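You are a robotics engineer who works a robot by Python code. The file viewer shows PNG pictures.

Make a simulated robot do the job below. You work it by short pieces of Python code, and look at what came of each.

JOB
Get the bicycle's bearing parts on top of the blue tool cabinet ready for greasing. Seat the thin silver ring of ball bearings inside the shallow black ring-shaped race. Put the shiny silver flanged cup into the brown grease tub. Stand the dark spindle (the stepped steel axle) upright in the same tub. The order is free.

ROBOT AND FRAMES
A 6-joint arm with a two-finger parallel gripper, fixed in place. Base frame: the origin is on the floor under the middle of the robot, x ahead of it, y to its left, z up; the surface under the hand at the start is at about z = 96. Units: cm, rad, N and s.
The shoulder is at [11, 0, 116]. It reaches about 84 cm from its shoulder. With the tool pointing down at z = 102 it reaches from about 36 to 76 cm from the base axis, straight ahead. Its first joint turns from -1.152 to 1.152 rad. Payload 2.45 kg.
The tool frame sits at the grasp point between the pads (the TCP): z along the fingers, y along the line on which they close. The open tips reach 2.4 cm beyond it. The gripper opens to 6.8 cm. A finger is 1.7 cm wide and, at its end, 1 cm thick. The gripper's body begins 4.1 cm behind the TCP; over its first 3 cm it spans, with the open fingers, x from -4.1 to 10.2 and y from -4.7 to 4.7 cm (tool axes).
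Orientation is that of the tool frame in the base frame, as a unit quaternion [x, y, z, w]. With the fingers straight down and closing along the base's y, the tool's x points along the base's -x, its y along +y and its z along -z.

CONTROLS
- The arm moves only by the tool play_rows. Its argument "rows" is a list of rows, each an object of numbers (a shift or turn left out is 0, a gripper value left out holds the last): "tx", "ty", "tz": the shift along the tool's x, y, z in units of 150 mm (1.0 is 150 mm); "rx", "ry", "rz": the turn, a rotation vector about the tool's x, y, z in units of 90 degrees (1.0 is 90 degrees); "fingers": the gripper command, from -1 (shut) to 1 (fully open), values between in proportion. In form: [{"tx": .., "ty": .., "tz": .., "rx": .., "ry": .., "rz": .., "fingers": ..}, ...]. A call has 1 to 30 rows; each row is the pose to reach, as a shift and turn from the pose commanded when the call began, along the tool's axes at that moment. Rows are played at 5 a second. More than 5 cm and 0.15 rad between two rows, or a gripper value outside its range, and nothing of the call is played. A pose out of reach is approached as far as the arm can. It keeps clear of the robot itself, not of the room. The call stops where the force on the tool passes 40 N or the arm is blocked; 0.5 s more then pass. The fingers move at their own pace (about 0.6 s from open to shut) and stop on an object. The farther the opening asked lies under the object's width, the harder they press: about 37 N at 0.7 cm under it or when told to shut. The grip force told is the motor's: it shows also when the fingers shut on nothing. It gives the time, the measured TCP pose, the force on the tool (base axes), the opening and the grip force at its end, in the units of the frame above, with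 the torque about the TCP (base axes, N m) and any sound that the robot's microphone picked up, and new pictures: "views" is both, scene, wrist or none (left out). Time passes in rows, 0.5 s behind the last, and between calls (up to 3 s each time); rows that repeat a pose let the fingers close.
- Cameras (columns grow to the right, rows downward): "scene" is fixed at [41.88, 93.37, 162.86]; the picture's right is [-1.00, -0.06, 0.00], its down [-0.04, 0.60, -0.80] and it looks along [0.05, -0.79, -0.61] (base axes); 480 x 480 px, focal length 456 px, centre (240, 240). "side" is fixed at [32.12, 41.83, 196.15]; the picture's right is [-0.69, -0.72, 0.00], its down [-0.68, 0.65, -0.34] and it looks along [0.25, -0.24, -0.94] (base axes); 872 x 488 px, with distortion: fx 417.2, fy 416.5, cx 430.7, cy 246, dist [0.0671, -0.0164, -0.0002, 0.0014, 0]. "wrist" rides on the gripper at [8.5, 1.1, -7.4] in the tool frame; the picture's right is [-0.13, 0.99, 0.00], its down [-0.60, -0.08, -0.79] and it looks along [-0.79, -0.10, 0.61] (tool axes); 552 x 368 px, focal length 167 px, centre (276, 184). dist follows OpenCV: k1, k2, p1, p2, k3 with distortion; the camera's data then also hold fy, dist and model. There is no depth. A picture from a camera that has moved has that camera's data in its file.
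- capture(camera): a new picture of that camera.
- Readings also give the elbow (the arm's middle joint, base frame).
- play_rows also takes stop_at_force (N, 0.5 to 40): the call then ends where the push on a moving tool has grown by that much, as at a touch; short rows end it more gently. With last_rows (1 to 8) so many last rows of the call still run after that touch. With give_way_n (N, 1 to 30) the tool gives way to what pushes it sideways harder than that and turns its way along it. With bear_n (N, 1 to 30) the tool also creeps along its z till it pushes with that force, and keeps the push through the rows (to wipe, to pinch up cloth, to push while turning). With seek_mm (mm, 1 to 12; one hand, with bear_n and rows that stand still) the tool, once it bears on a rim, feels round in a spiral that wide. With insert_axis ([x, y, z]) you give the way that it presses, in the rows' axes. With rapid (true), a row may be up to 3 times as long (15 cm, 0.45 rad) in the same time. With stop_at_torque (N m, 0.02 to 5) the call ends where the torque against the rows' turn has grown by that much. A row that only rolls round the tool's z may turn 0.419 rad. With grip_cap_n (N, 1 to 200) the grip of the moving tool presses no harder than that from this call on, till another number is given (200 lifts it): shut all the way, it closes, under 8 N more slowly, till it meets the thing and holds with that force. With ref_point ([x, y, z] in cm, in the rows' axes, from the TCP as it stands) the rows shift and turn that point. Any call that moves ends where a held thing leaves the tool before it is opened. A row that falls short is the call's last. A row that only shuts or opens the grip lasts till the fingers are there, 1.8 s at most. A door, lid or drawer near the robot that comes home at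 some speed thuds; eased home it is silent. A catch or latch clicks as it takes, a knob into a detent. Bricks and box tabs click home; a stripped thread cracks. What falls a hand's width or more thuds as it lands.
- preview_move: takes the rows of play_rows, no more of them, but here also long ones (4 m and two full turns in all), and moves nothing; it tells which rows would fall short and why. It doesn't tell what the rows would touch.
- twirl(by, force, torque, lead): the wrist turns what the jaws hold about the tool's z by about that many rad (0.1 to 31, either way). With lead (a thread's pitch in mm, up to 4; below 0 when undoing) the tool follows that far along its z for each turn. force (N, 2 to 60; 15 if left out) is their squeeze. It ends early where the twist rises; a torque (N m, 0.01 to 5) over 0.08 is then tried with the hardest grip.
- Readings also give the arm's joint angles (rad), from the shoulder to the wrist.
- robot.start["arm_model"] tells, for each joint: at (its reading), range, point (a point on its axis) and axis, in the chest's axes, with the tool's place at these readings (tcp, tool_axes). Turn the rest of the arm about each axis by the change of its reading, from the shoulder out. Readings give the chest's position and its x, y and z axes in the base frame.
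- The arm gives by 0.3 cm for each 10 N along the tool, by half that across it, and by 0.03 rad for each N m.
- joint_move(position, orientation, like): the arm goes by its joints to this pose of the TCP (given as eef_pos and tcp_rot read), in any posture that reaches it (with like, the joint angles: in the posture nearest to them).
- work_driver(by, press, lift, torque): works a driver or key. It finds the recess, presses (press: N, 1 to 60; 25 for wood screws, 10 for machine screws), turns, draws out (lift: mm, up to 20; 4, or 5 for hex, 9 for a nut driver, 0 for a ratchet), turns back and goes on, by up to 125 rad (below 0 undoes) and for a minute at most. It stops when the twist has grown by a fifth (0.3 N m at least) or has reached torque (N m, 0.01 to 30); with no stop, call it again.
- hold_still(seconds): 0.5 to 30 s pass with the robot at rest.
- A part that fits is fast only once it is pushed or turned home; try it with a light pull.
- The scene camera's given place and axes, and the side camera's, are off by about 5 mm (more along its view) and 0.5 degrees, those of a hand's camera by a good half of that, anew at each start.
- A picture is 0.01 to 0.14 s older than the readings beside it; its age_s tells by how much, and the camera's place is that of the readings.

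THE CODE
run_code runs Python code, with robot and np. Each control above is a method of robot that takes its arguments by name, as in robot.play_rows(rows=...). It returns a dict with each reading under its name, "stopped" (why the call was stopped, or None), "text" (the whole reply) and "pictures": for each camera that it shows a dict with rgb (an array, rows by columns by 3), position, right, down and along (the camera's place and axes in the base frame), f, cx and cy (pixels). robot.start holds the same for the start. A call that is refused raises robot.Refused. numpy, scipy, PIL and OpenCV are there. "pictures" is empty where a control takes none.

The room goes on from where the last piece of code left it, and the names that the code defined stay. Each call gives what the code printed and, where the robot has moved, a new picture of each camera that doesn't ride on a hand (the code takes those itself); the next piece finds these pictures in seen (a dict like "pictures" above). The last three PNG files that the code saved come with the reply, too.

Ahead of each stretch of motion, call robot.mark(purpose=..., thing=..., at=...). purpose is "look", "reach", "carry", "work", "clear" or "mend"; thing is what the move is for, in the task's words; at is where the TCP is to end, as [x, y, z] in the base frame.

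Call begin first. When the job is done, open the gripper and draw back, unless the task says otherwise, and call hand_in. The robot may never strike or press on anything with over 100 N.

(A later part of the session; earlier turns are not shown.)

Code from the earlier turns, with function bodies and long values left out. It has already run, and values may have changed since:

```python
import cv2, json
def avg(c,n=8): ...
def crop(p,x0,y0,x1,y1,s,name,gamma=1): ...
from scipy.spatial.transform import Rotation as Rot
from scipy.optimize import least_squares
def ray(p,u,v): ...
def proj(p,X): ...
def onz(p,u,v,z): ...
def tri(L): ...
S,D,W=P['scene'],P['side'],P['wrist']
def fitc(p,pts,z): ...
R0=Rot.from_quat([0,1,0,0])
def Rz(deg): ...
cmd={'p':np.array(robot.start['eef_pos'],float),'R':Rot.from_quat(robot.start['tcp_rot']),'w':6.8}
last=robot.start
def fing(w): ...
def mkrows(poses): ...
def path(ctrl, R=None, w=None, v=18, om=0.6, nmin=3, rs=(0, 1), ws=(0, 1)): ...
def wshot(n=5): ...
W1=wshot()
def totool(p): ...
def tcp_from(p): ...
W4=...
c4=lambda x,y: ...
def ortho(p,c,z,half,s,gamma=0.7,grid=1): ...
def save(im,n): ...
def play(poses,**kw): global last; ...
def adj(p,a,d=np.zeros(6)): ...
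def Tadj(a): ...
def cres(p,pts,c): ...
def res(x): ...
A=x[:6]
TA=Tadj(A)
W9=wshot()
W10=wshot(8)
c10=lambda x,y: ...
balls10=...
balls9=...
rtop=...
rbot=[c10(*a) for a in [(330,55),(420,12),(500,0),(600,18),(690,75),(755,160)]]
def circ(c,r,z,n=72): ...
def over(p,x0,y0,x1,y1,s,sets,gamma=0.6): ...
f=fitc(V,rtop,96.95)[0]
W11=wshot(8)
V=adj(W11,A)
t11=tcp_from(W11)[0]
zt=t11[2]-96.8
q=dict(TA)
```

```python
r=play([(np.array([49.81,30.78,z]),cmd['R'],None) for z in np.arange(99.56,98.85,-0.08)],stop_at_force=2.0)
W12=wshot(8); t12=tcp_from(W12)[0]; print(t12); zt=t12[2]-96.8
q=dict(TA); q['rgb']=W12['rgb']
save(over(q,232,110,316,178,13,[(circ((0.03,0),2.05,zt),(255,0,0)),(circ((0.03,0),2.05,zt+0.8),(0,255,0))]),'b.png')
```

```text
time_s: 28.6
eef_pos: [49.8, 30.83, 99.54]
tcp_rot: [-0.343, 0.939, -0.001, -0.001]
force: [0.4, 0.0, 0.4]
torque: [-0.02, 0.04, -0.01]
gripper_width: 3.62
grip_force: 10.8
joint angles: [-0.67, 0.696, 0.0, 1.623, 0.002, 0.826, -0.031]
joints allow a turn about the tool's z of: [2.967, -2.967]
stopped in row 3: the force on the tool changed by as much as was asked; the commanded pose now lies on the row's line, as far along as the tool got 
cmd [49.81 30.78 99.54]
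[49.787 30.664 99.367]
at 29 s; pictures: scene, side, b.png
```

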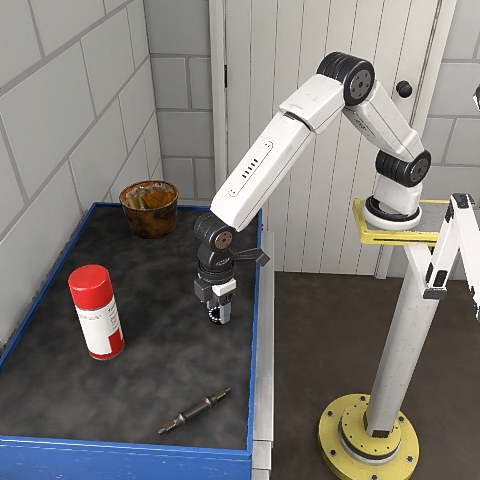

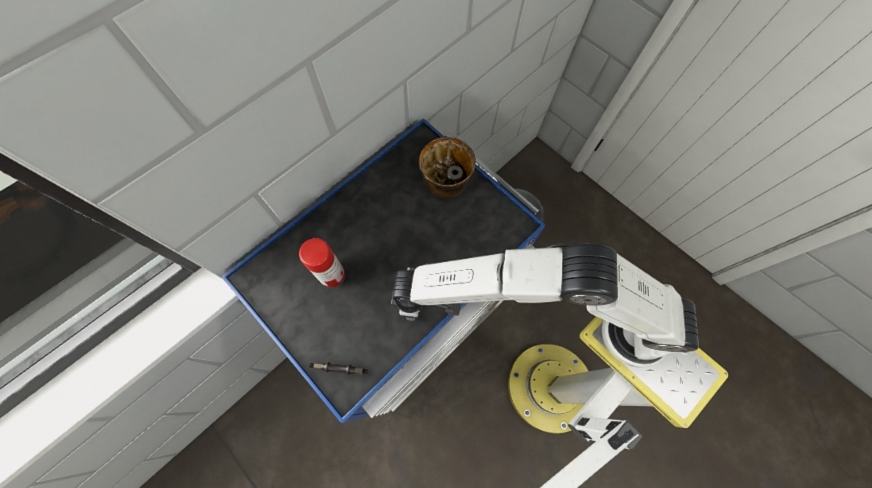

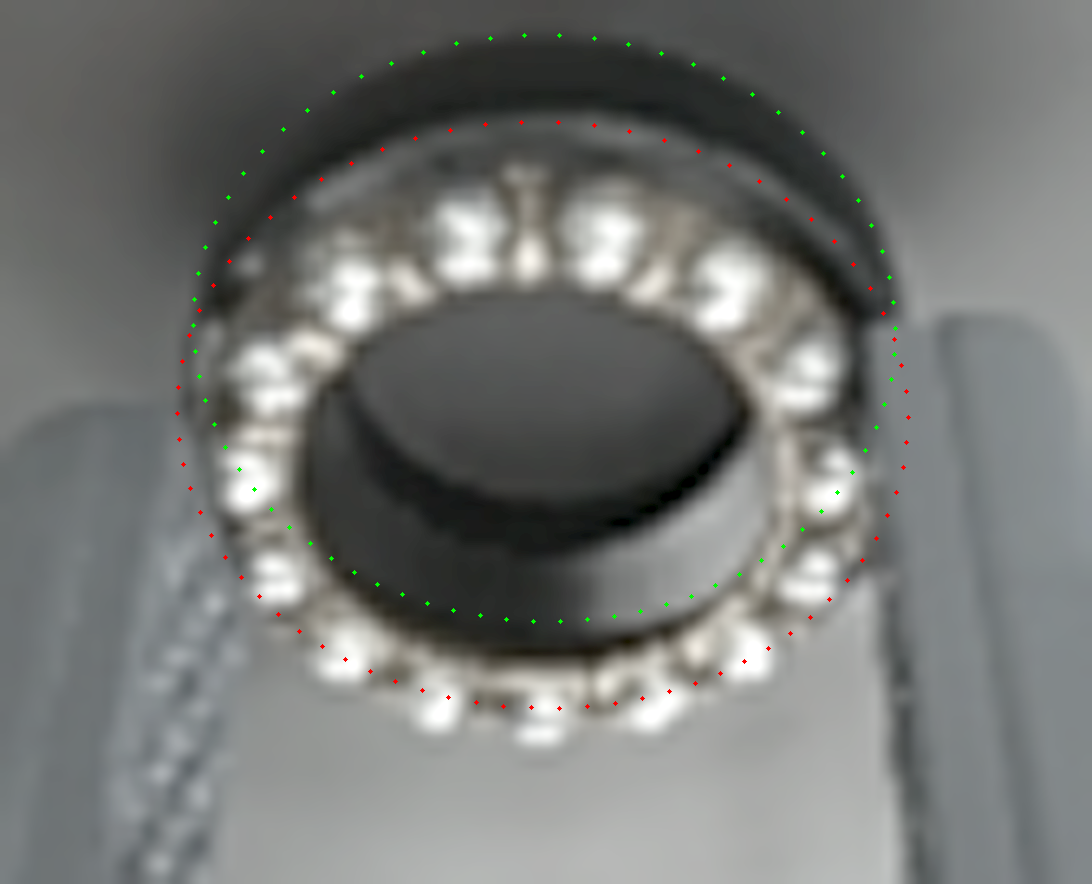

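```python
V=adj(W10,A)
h10=[c10(*a) for a in [(312,270),(335,200),(400,148),(490,128),(590,165),(650,235),(665,310),(650,365),(322,335),(350,385)]]
print('hole',fitc(V,h10,96.3))
c12=lambda x,y:(232+x/13,110+y/13)
print('hole far bottom',[onz(TA,*c12(*a),t12[2]-96.0)[:2] for a in [(400,455),(540,503),(690,455)]],'near bottom',[onz(TA,*c12(*a),t12[2]-96.0)[:2] for a in [(540,37)]])
r=play([(np.array([49.81,30.78,z]),cmd['R'],None) for z in np.arange(99.44,98.85,-0.08)],stop_at_force=3.5)
W13=wshot(8); t13=tcp_from(W13)[0]; print(t13); zt=t13[2]-96.75
q=dict(TA); q['rgb']=W13['rgb']
save(over(q,232,110,316,178,13,[(circ((0.03,0),2.05,zt),(255,0,0)),(circ((0.03,0),2.05,zt+0.75),(0,255,0))]),'b.png')
```

```text
hole (array([49.641, 30.696,  1.223]), np.float64(0.014577609991412749))
hole far bottom [array([-0.516, -0.973]), array([-0.997, -0.174]), array([-0.737,  0.79 ])] near bottom [array([2.055, 0.255])]
time_s: 29.8
eef_pos: [49.78, 30.83, 99.54]
tcp_rot: [-0.343, 0.939, -0.001, -0.001]
force: [-0.7, -0.4, -0.2]
torque: [-0.01, -0.03, -0.02]
gripper_width: 3.62
grip_force: 10.7
joint angles: [-0.67, 0.695, 0.0, 1.623, 0.0, 0.826, -0.031]
joints allow a turn about the tool's z of: [2.967, -2.967]
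stopped in row 3: the force on the tool changed by as much as was asked; the commanded pose now lies on the row's line, as far along as the tool got 
cmd [49.81 30.78 99.54]
[49.768 30.665 99.368]
at 30 s; pictures: scene, side, b.png
```

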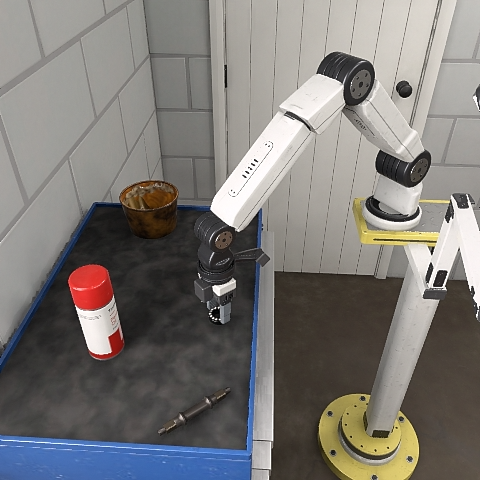

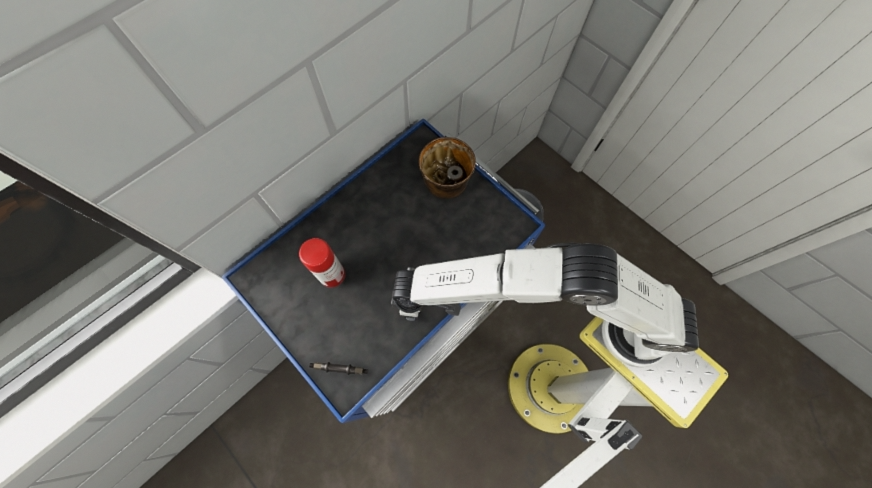

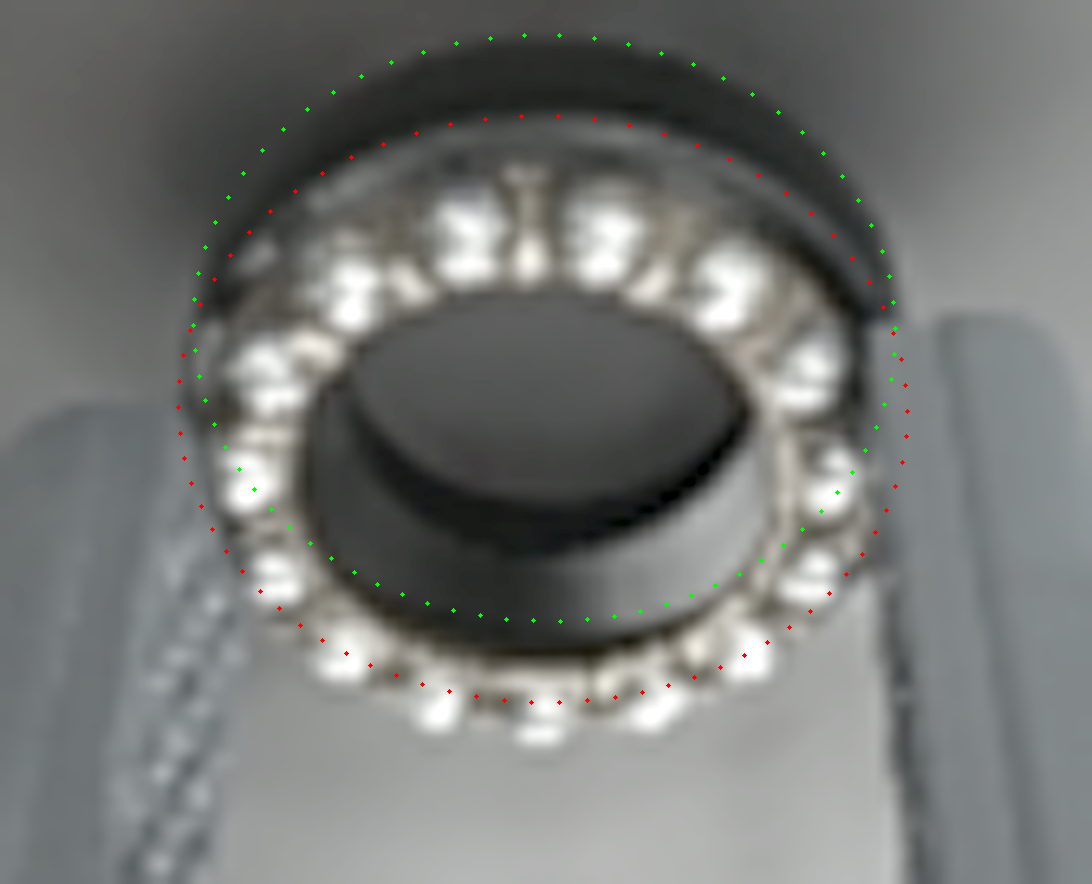

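```python
p0=cmd['p']+cmd['R'].apply([0.12,0,0])
r=play([(p0+[0,0,dz],cmd['R'],None) for dz in [0.02,-0.02,-0.1,-0.18,-0.26,-0.34,-0.42,-0.5,-0.58]],stop_at_force=3.0)
W14=wshot(8); t14=tcp_from(W14)[0]; print(t14)
crop(W14,232,110,316,178,13,'a.png',0.6)
```

```text
time_s: 31.4
eef_pos: [49.62, 30.72, 99.58]
tcp_rot: [-0.343, 0.939, -0.001, -0.001]
force: [-0.9, 0.1, -0.6]
torque: [-0.01, 0.01, 0.02]
gripper_width: 3.62
grip_force: 10.9
joint angles: [-0.67, 0.689, 0.0, 1.634, 0.0, 0.819, -0.031]
joints allow a turn about the tool's z of: [2.967, -2.967]
stopped in row 5: the force on the tool changed by as much as was asked; the commanded pose now lies on the row's line, as far along as the tool got 
cmd [49.718 30.703 99.56 ]
[49.566 30.525 99.595]
at 31 s; pictures: scene, side, a.png
```

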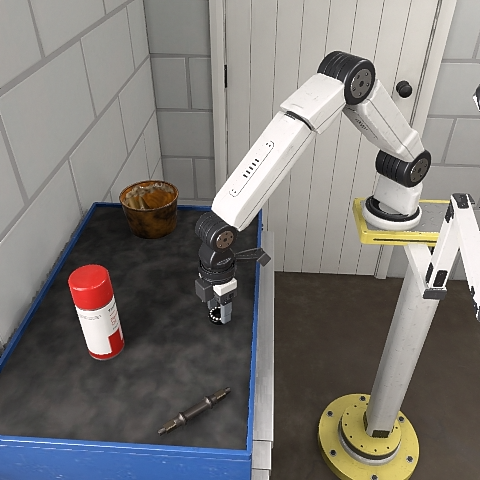

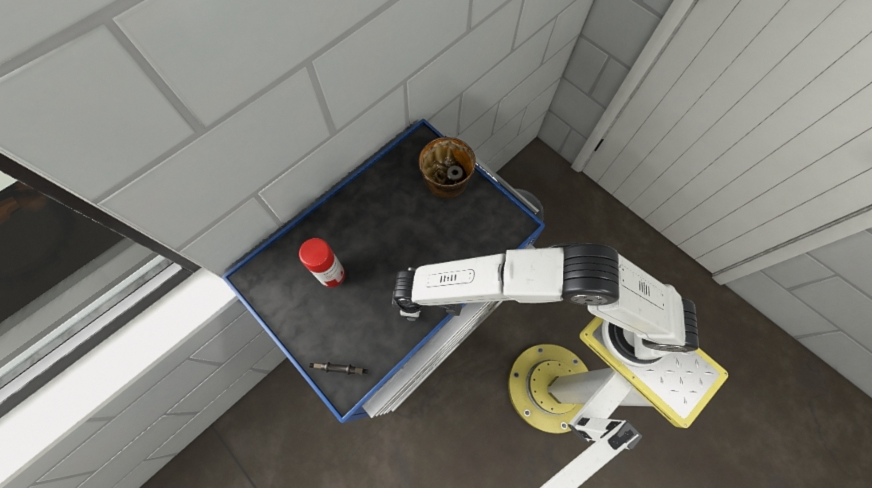

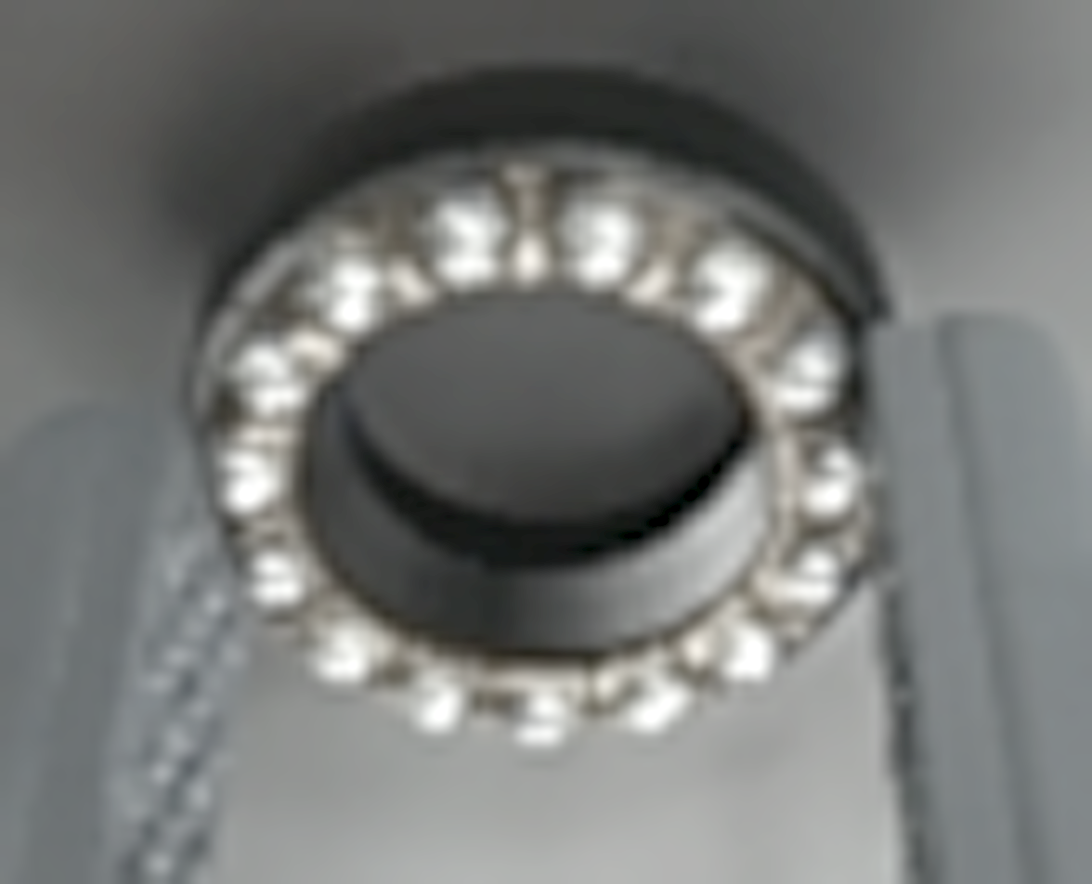

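```python
def tv(p):
    q=dict(TA); q['rgb']=p['rgb']; return q
ims=[]
for p in (W9,W13,W14):
    im=ortho(tv(p),(0,0),2.5,2.8,110,0.55,grid=0)
    for rr,col in ((1.83,(255,0,0)),(2.05,(0,255,0))):
        for X in circ((0,0),rr,0,48): cv2.circle(im,(int((X[0]+2.8)*110),int((2.8-X[1])*110)),1,col,-1)
    ims.append(im)
save(np.hstack(ims),'a.png')
S2=avg('scene',8)
crop(S2,195,295,245,335,20,'b.png',0.6)
```

```text
at 31 s; pictures: a.png, b.png
```

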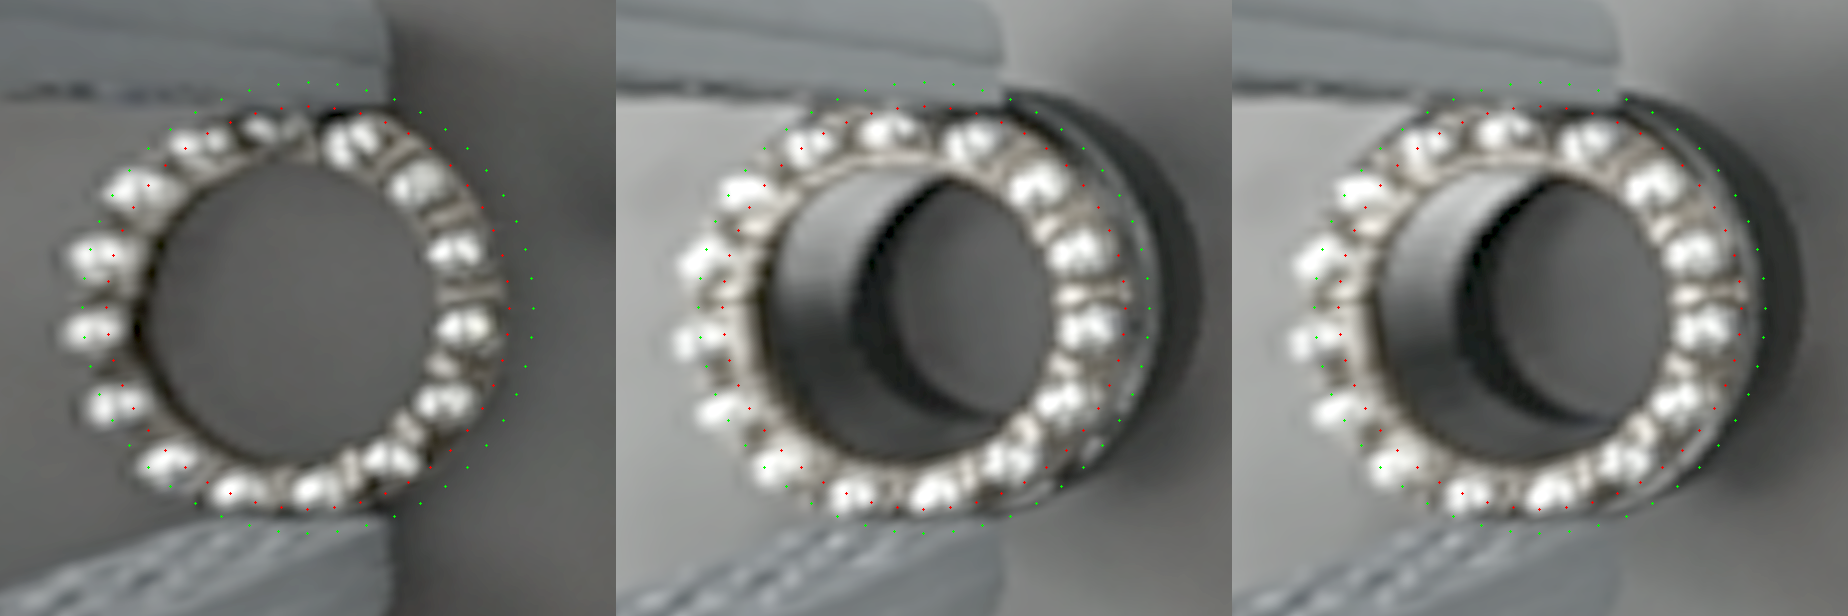

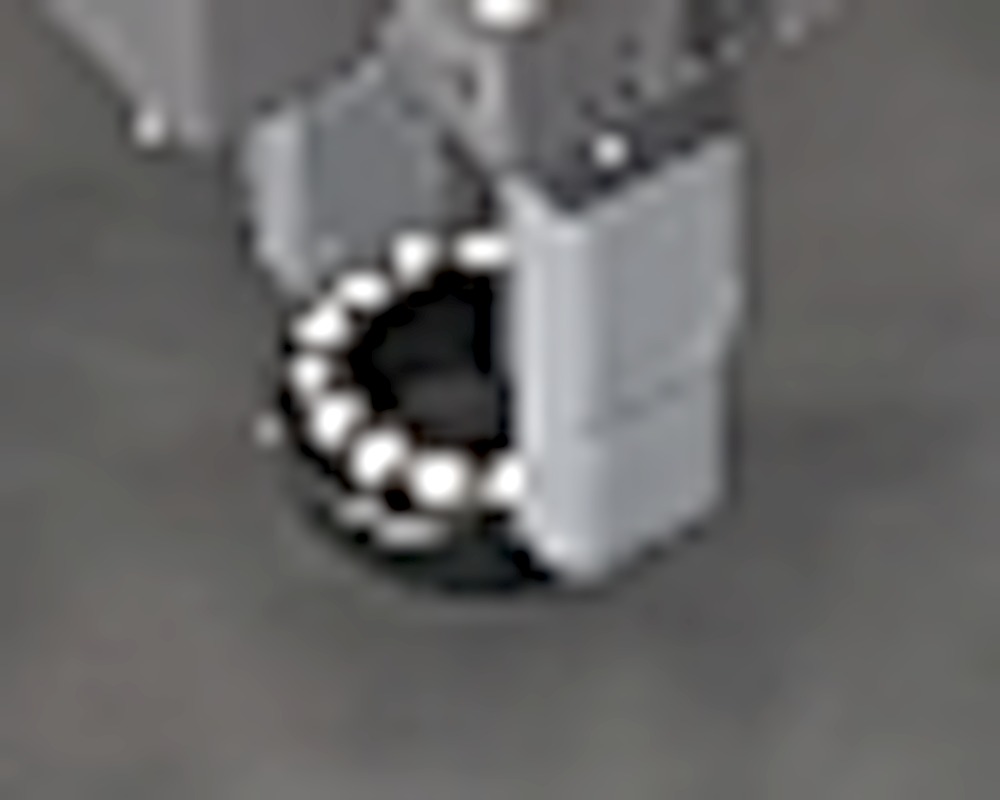

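```python
p0=cmd['p']+cmd['R'].apply([-0.05,0.02,0.06])
r=play([(p0,cmd['R'],None)])
W15=wshot(8)
def ov(p):
    im=ortho(tv(p),(0,0),2.5,2.8,110,0.55,grid=0)
    for rr,col in ((1.83,(255,0,0)),(2.05,(0,255,0))):
        for X in circ((0,0),rr,0,48): cv2.circle(im,(int((X[0]+2.8)*110),int((2.8-X[1])*110)),1,col,-1)
    return im
save(np.hstack([ov(W14),ov(W15)]),'a.png')
```

```text
time_s: 31.6
eef_pos: [49.62, 30.72, 99.58]
tcp_rot: [-0.343, 0.939, -0.001, -0.001]
force: [0.2, 0.2, 0.8]
torque: [0.0, 0.01, -0.03]
gripper_width: 3.62
grip_force: 10.7
joint angles: [-0.67, 0.689, 0.0, 1.634, 0.0, 0.819, -0.031]
joints allow a turn about the tool's z of: [2.967, -2.967] 
cmd [49.744 30.75  99.5  ]
at 32 s; pictures: scene, side, a.png
```

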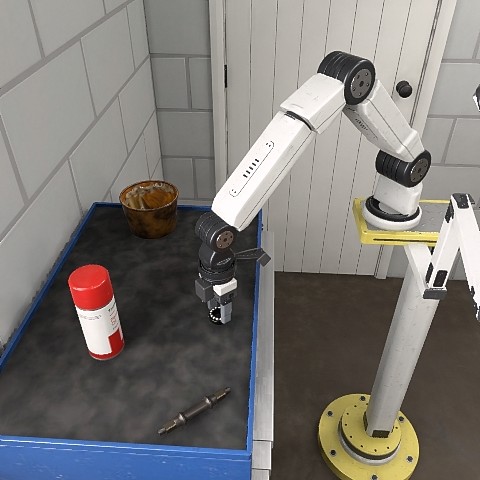

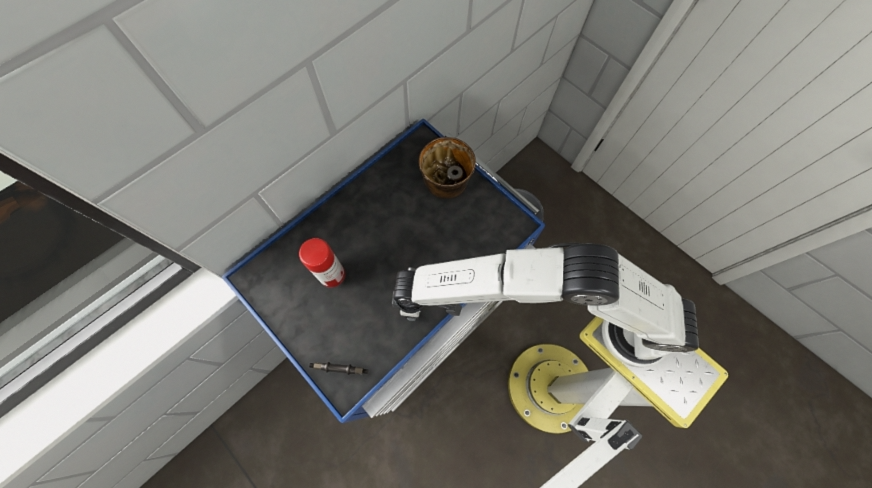

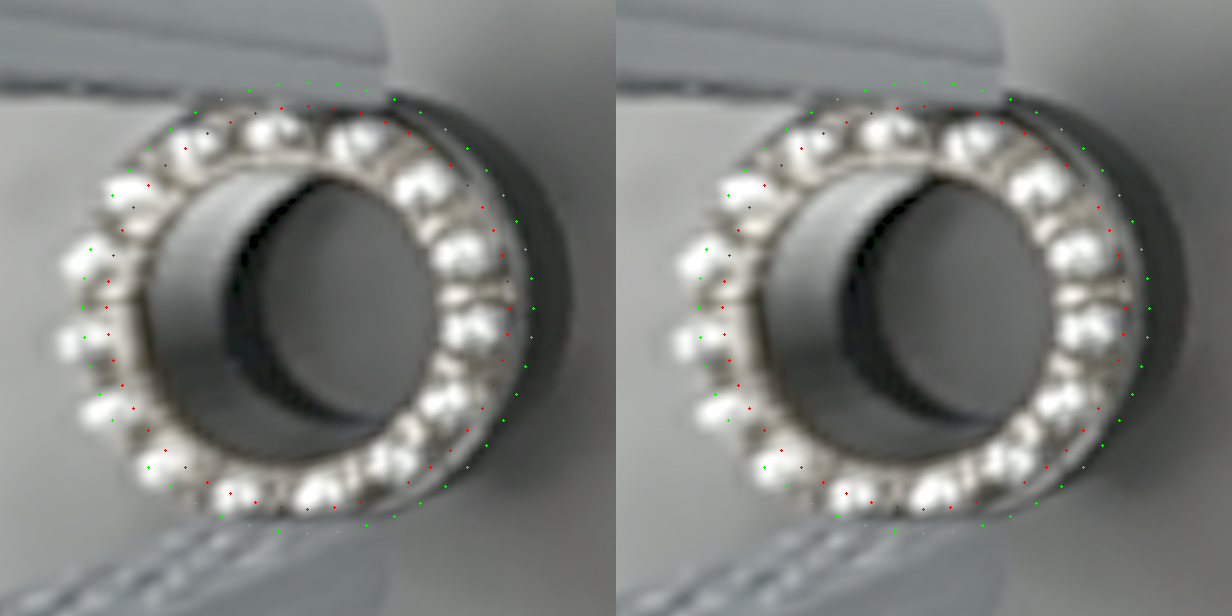

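```python
p0=cmd['p']+cmd['R'].apply([-0.05,0.01,0.04])
r=play([(p0,cmd['R'],None)]*2)
W16=wshot(8); print(tcp_from(W16)[0])
save(np.hstack([ov(W13),ov(W15),ov(W16)]),'a.png')
```

```text
time_s: 32.1
eef_pos: [49.75, 30.91, 99.44]
tcp_rot: [-0.343, 0.939, -0.001, -0.001]
force: [0.0, -0.8, 2.3]
torque: [-0.03, -0.04, -0.02]
gripper_width: 3.62
grip_force: 11.3
joint angles: [-0.672, 0.691, 0.0, 1.63, 0.0, 0.82, -0.03]
joints allow a turn about the tool's z of: [2.967, -2.967] 
cmd [49.775 30.79  99.46 ]
[49.669 30.591 99.571]
at 32 s; pictures: scene, side, a.png
```

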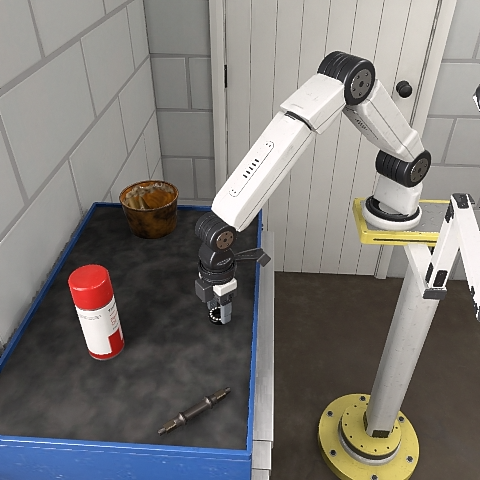

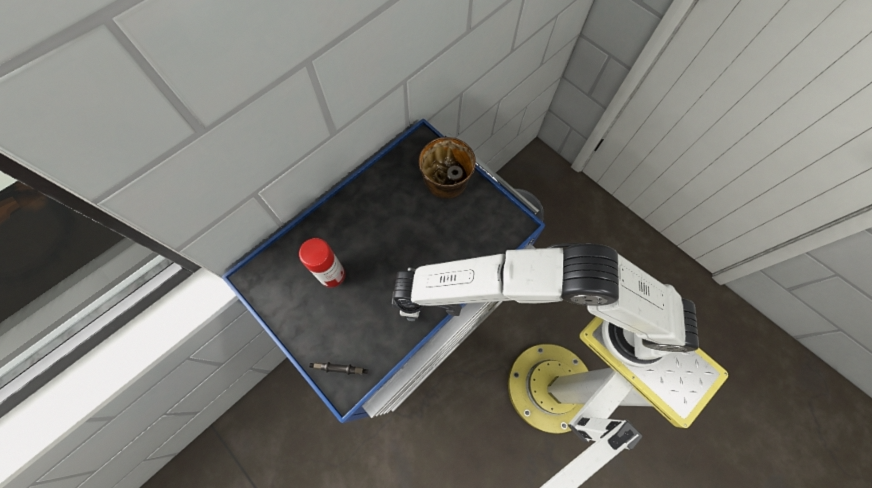

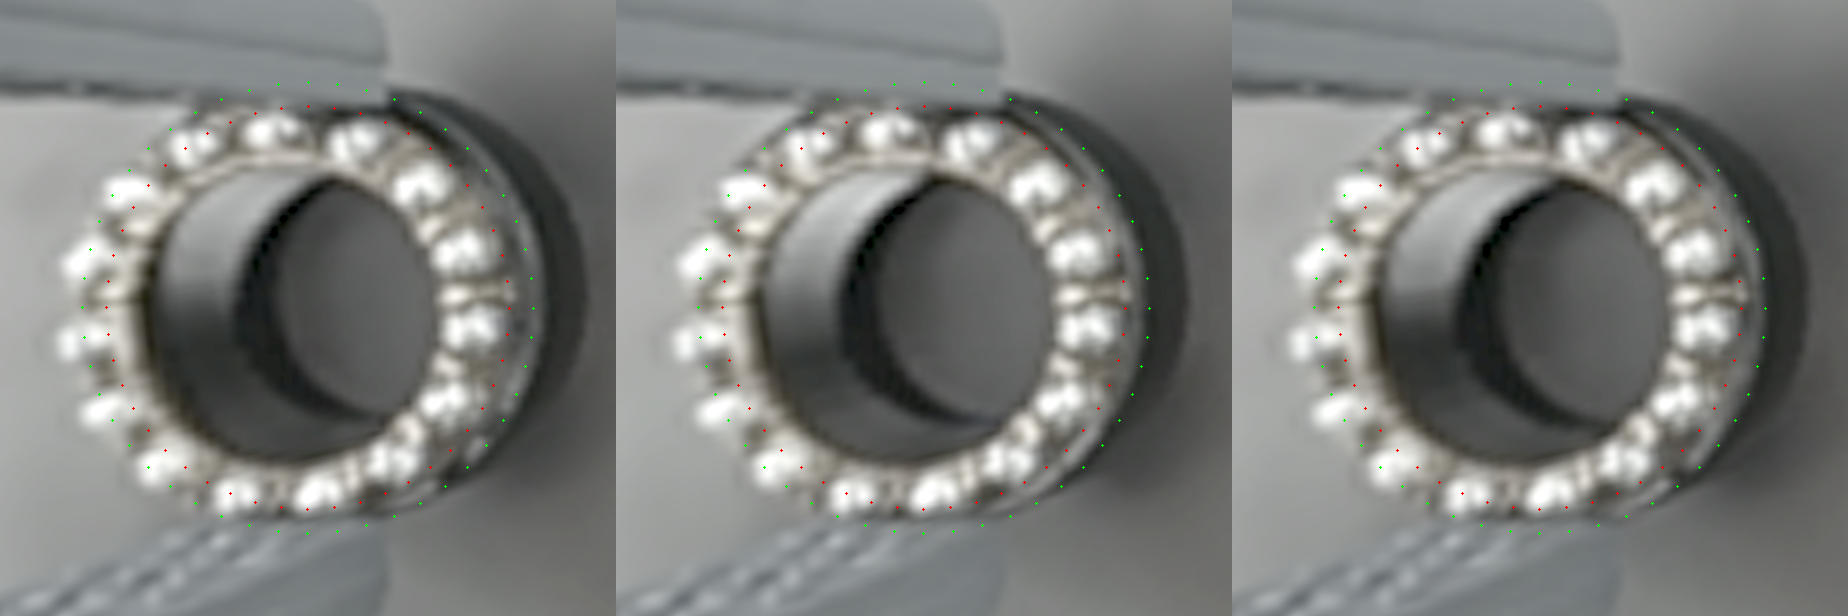

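```python
robot.mark(purpose='clear',thing='thin silver ring of ball bearings',at=[49.78,30.79,99.5])
p0=cmd['p']+[0,0,0.06]
r=play([(p0,cmd['R'],None),(p0,cmd['R'],4.0),(p0,cmd['R'],4.5)])
W17=wshot(8); print(tcp_from(W17)[0])
crop(W17,232,110,316,178,13,'a.png',0.6)
S3=avg('scene',6)
crop(S3,195,295,245,335,20,'b.png',0.6)
```

```text
time_s: 33.2
eef_pos: [49.8, 30.75, 99.49]
tcp_rot: [-0.343, 0.939, -0.001, -0.001]
force: [0.2, 0.2, -0.5]
mean force: [-0.43, 0.1, 0.22]
torque: [0.06, -0.02, -0.01]
gripper_width: 4.47
grip_force: 0.0
joint angles: [-0.672, 0.693, 0.0, 1.627, 0.0, 0.822, -0.03]
joints allow a turn about the tool's z of: [2.967, -2.967] 
cmd [49.775 30.79  99.52 ]
[49.713 30.69  99.496]
at 33 s; pictures: scene, side, a.png, b.png
```

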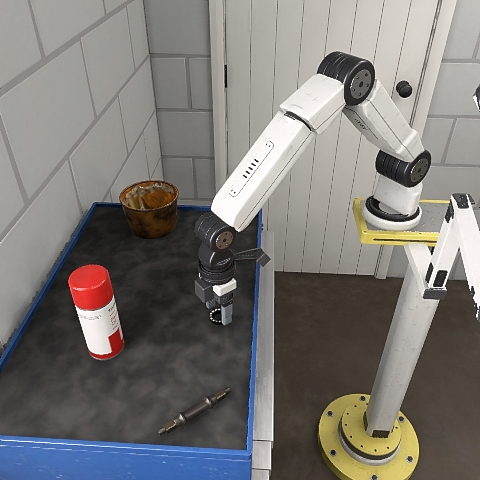

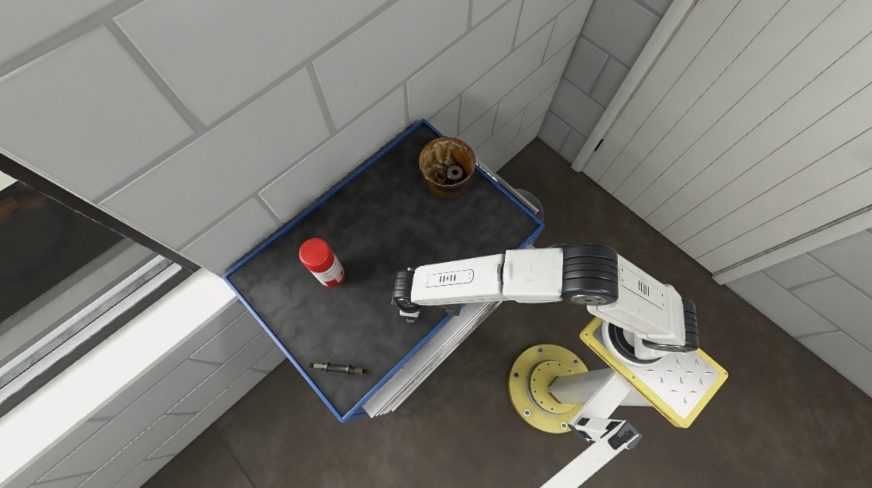

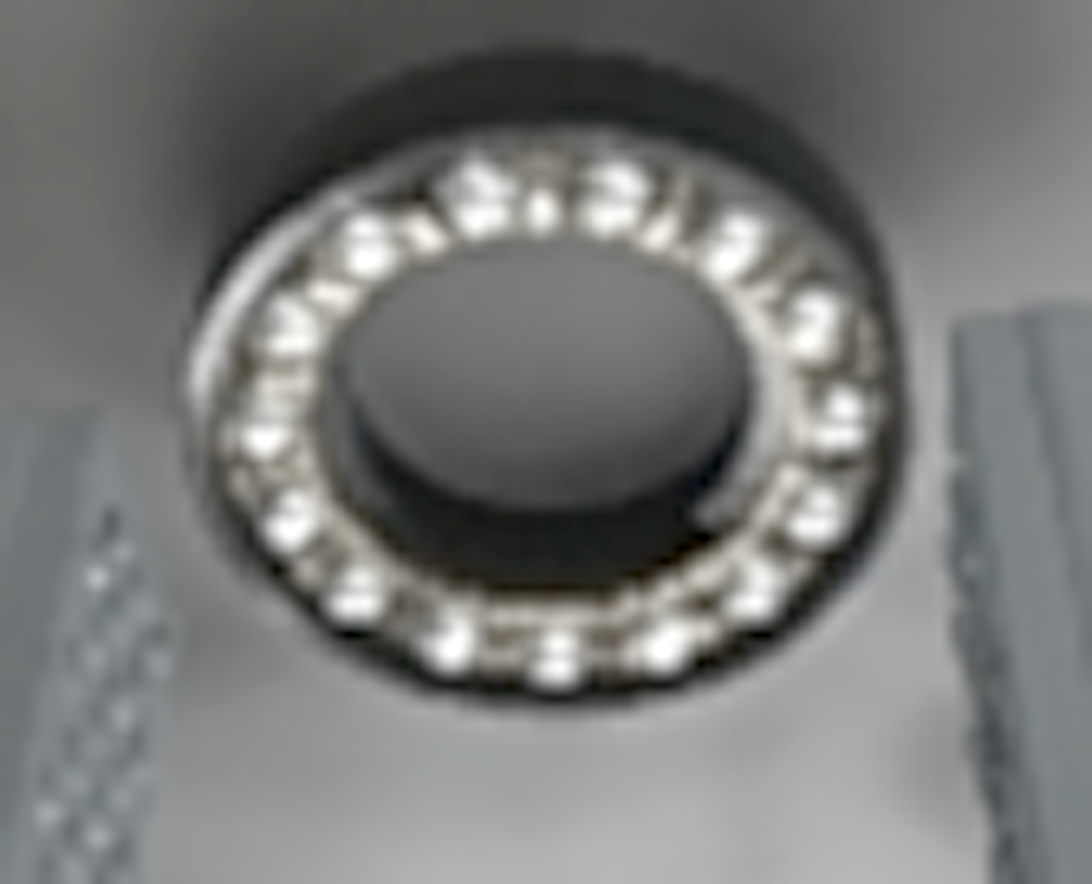

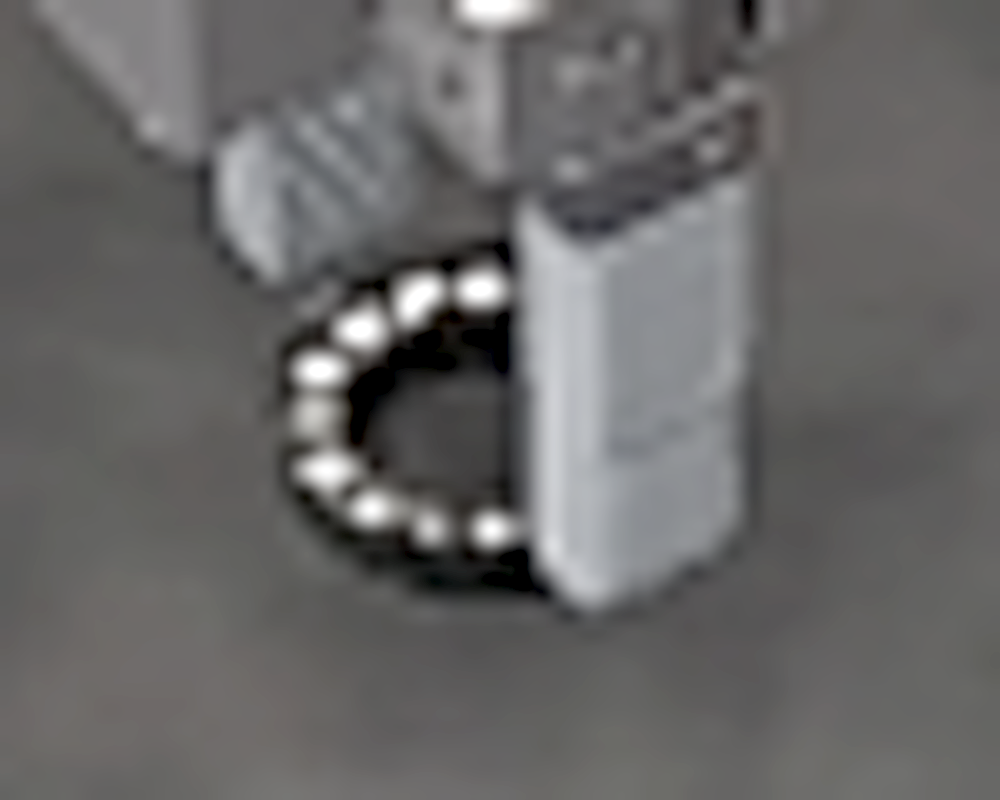

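```python
b17=[c12(*a) for a in [(482,197),(612,194),(733,243),(810,322),(835,420),(812,513),(752,590),(663,640),(556,655),(450,642),(355,594),(290,522),(265,432),(290,332),(367,248)]]
b13=[c12(*a) for a in [(467,238),(603,238),(725,285),(806,370),(828,478),(808,574),(745,650),(650,700),(542,718),(437,703),(342,655),(275,575),(248,478),(268,378),(348,290)]]
def ringpose(b):
    def f(x):
        t=x[5]+np.arange(15)*2*np.pi/15
        X=Rot.from_rotvec([x[3],x[4],0]).apply(np.stack([1.64*np.cos(t),1.64*np.sin(t),0*t],1))+x[:3]
        return (proj(TA,X)-b).ravel()
    s=least_squares(f,[0,0,2.3,0,0,-0.1]); return s.x,np.std(s.fun)
print(ringpose(b13),ringpose(b17))
AM=robot.start['arm_model']; CH=np.array([10.96,0.02,116.06])
def fk(q):
    R=Rot.identity(); t=np.zeros(3); pts=[]
    for i in range(7):
        p=np.array(AM['point'][i]); a=np.array(AM['axis'][i]); pts.append(R.apply(p)+t+CH)
        Ri=Rot.from_rotvec(a*(q[i]-AM['at'][i])); t=t+R.apply(p-Ri.apply(p)); R=R*Ri
    return R.apply(AM['tcp'])+t+CH, R*Rot.from_matrix(np.array(AM['tool_axes']).T), np.array(pts)
lo=np.array(AM['range'])[:,0]-1e-6; hi=np.array(AM['range'])[:,1]+1e-6
def ik(p,R,q0):
    def f(q):
        a,b,_=fk(q); return np.r_[a-p,(b.inv()*R).as_rotvec()*20]
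    s=least_squares(f,np.clip(q0,lo+1e-7,hi-1e-7),bounds=(lo,hi)); return s.x,np.linalg.norm(s.fun)
print(fk(last['joint angles'])[0],fk(last['joint angles'])[1].as_quat())
crop(W10,355,160,445,240,12,'a.png',0.7)
V4=adj(W4,A); V10=adj(W10,A)
save(np.vstack([np.hstack([ortho(p,(51.5,52.3),97.2,9,30) for p in ps]) for ps in ((S,D),(V4,V10))]),'b.png')
```

```text
(array([-0.083, -0.033,  2.301,  0.021, -0.076, -0.085]), np.float64(0.17119620744937317)) (array([-0.101,  0.029,  2.772,  0.027, -0.017, -0.087]), np.float64(0.11500722588264804))
[49.716 30.852 99.632] [-0.344  0.939 -0.    -0.   ]
at 33 s; pictures: a.png, b.png
```

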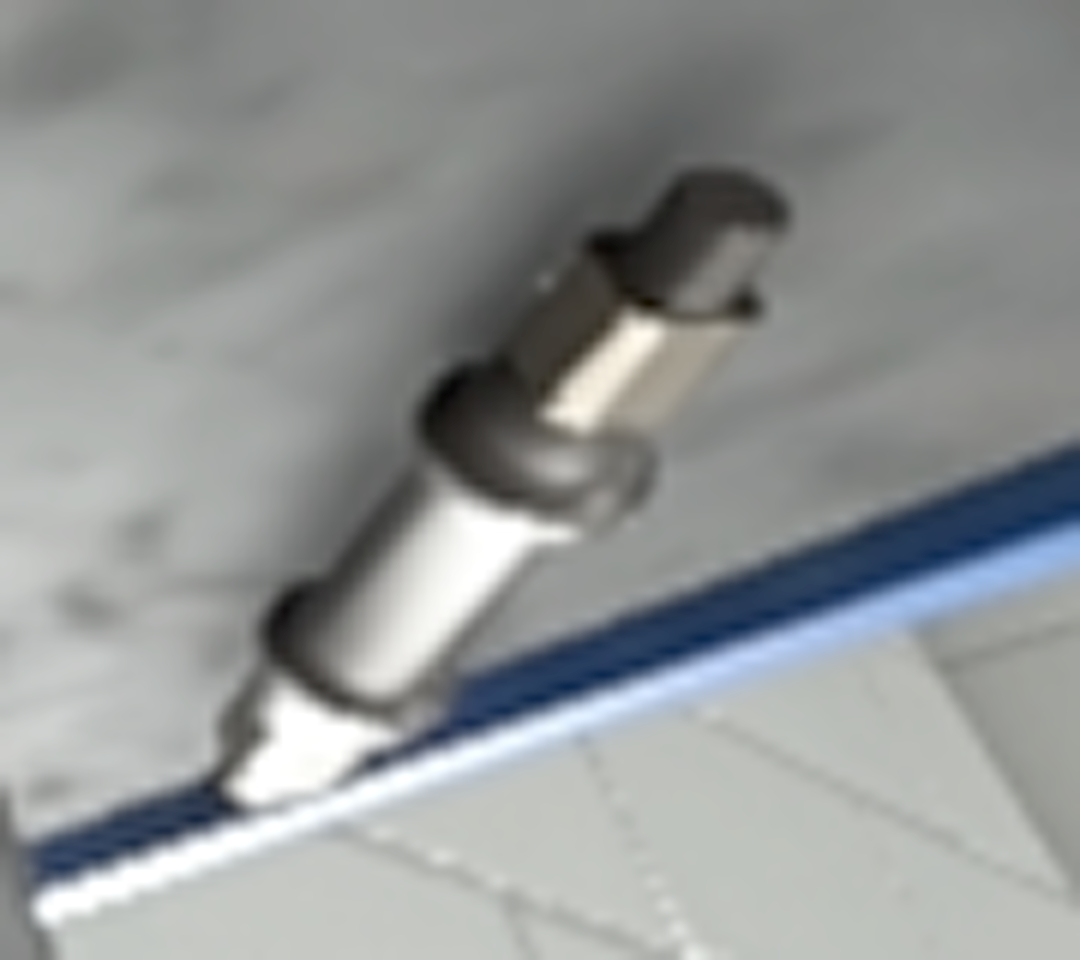

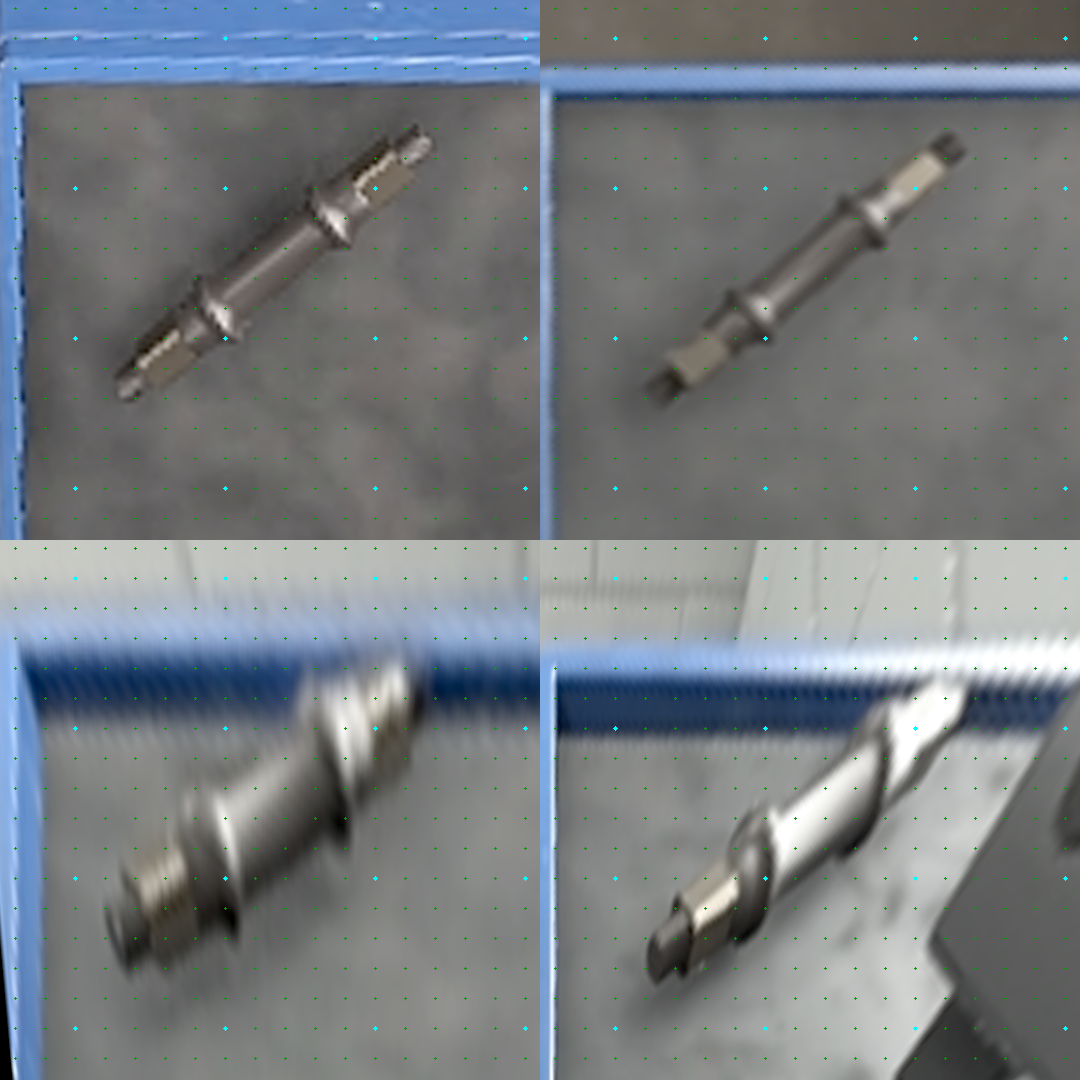

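```python
def Rlean(az,lean): return Rot.from_euler('z',az,degrees=True)*Rot.from_euler('y',-lean,degrees=True)*R0
Rg=Rlean(39.5,22); print(Rg.apply([0,0,1]))
qg,e=ik(np.array([47.2,48.66,98.8]),Rg,last['joint angles']); print(qg,e)
for az in (70,80,90,100,110,120,135):
    Rp=Rlean(az,22-90)
    p=np.array([67.3,1.8,109])-Rp.apply([0,0,1.78])
    q,e=ik(p,Rp,[-0.2,0.8,0,1.1,-1,1.3,-1]); print(az,q,round(e,3),fk(q)[2][5],Rp.apply(Rg.inv().apply([.772,.636,0])))
print('can top',tri([(S,89,275),(D,315,252)]))
robot.mark(purpose='reach',thing='dark spindle',at=[47.2,48.66,98.8])
hov=np.array([47.2,48.66,98.85])-Rg.apply([0,0,4.5])
ps=path([[49.78,30.79,105],[49.78,30.79,106],hov-Rg.apply([0,0,5]),hov],Rg,w=3.8,v=14,rs=(0.15,1),ws=(0.3,0.8))
ps=[(p,R,None if i<5 else 3.8) for i,(p,R,w) in enumerate(ps)]
r=play(ps)
W18=wshot(6); print(tcp_from(W18)[0])
crop(W18,0,0,552,368,2,'a.png',0.8)
save(ortho(adj(W18,A),(50.5,51.3),97.1,7.5,70),'b.png')
S4=avg('scene',6);D4=avg('side',6)
crop(np.hstack([S4['rgb'][296:336,200:240],D4['rgb'][290:330,394:434]]),0,0,80,40,15,'c.png',0.6)
```

```text
[ 0.289  0.238 -0.927]
[-0.96   0.856  0.     1.398 -0.201  0.525  0.426] 3.980674529458358e-06
70 [-0.292  1.266  0.     0.577 -0.971  2.005 -1.029] 0.327 [ 73.11   18.719 116.364] [ 0. -0. -1.]
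80 [-0.318  1.13   0.     0.84  -1.008  1.832 -0.998] 0.0 [ 70.434  19.586 116.302] [ 0. -0. -1.]
90 [-0.339  1.01   0.     1.069 -1.071  1.658 -0.974] 0.0 [ 67.298  19.86  116.302] [ 0. -0. -1.]
100 [-0.352  0.908  0.     1.263 -1.156  1.495 -0.952] 0.0 [ 64.162  19.585 116.302] [ 0.  0. -1.]
110 [-0.358  0.817  0.     1.434 -1.262  1.339 -0.925] 0.0 [ 61.122  18.77  116.302] [ 0.  0. -1.]
120 [-0.353  0.735  0.     1.587 -1.391  1.191 -0.887] 0.0 [ 58.269  17.44  116.302] [ 0.  0. -1.]
135 [-0.322  0.629  0.     1.785 -1.643  0.982 -0.798] 0.0 [ 54.529  14.57  116.302] [ 0.  0. -1.]
can top (array([ 69.987,  39.389, 113.254]), [array([0.6, 0.1]), array([-0.3, -0.3])])
time_s: 35.9
eef_pos: [45.84, 47.66, 102.99]
tcp_rot: [-0.332, 0.924, 0.065, 0.177]
force: [0.0, -0.3, -0.3]
torque: [0.05, 0.02, 0.02]
gripper_width: 3.76
grip_force: 0.1
joint angles: [-0.969, 0.737, 0.0, 1.473, -0.183, 0.571, 0.414]
joints allow a turn about the tool's z of: [2.618, -3.316] 
cmd [ 45.899  47.588 103.022]
[ 45.906  47.624 102.768]
at 36 s; pictures: scene, side, a.png, b.png, c.png
```

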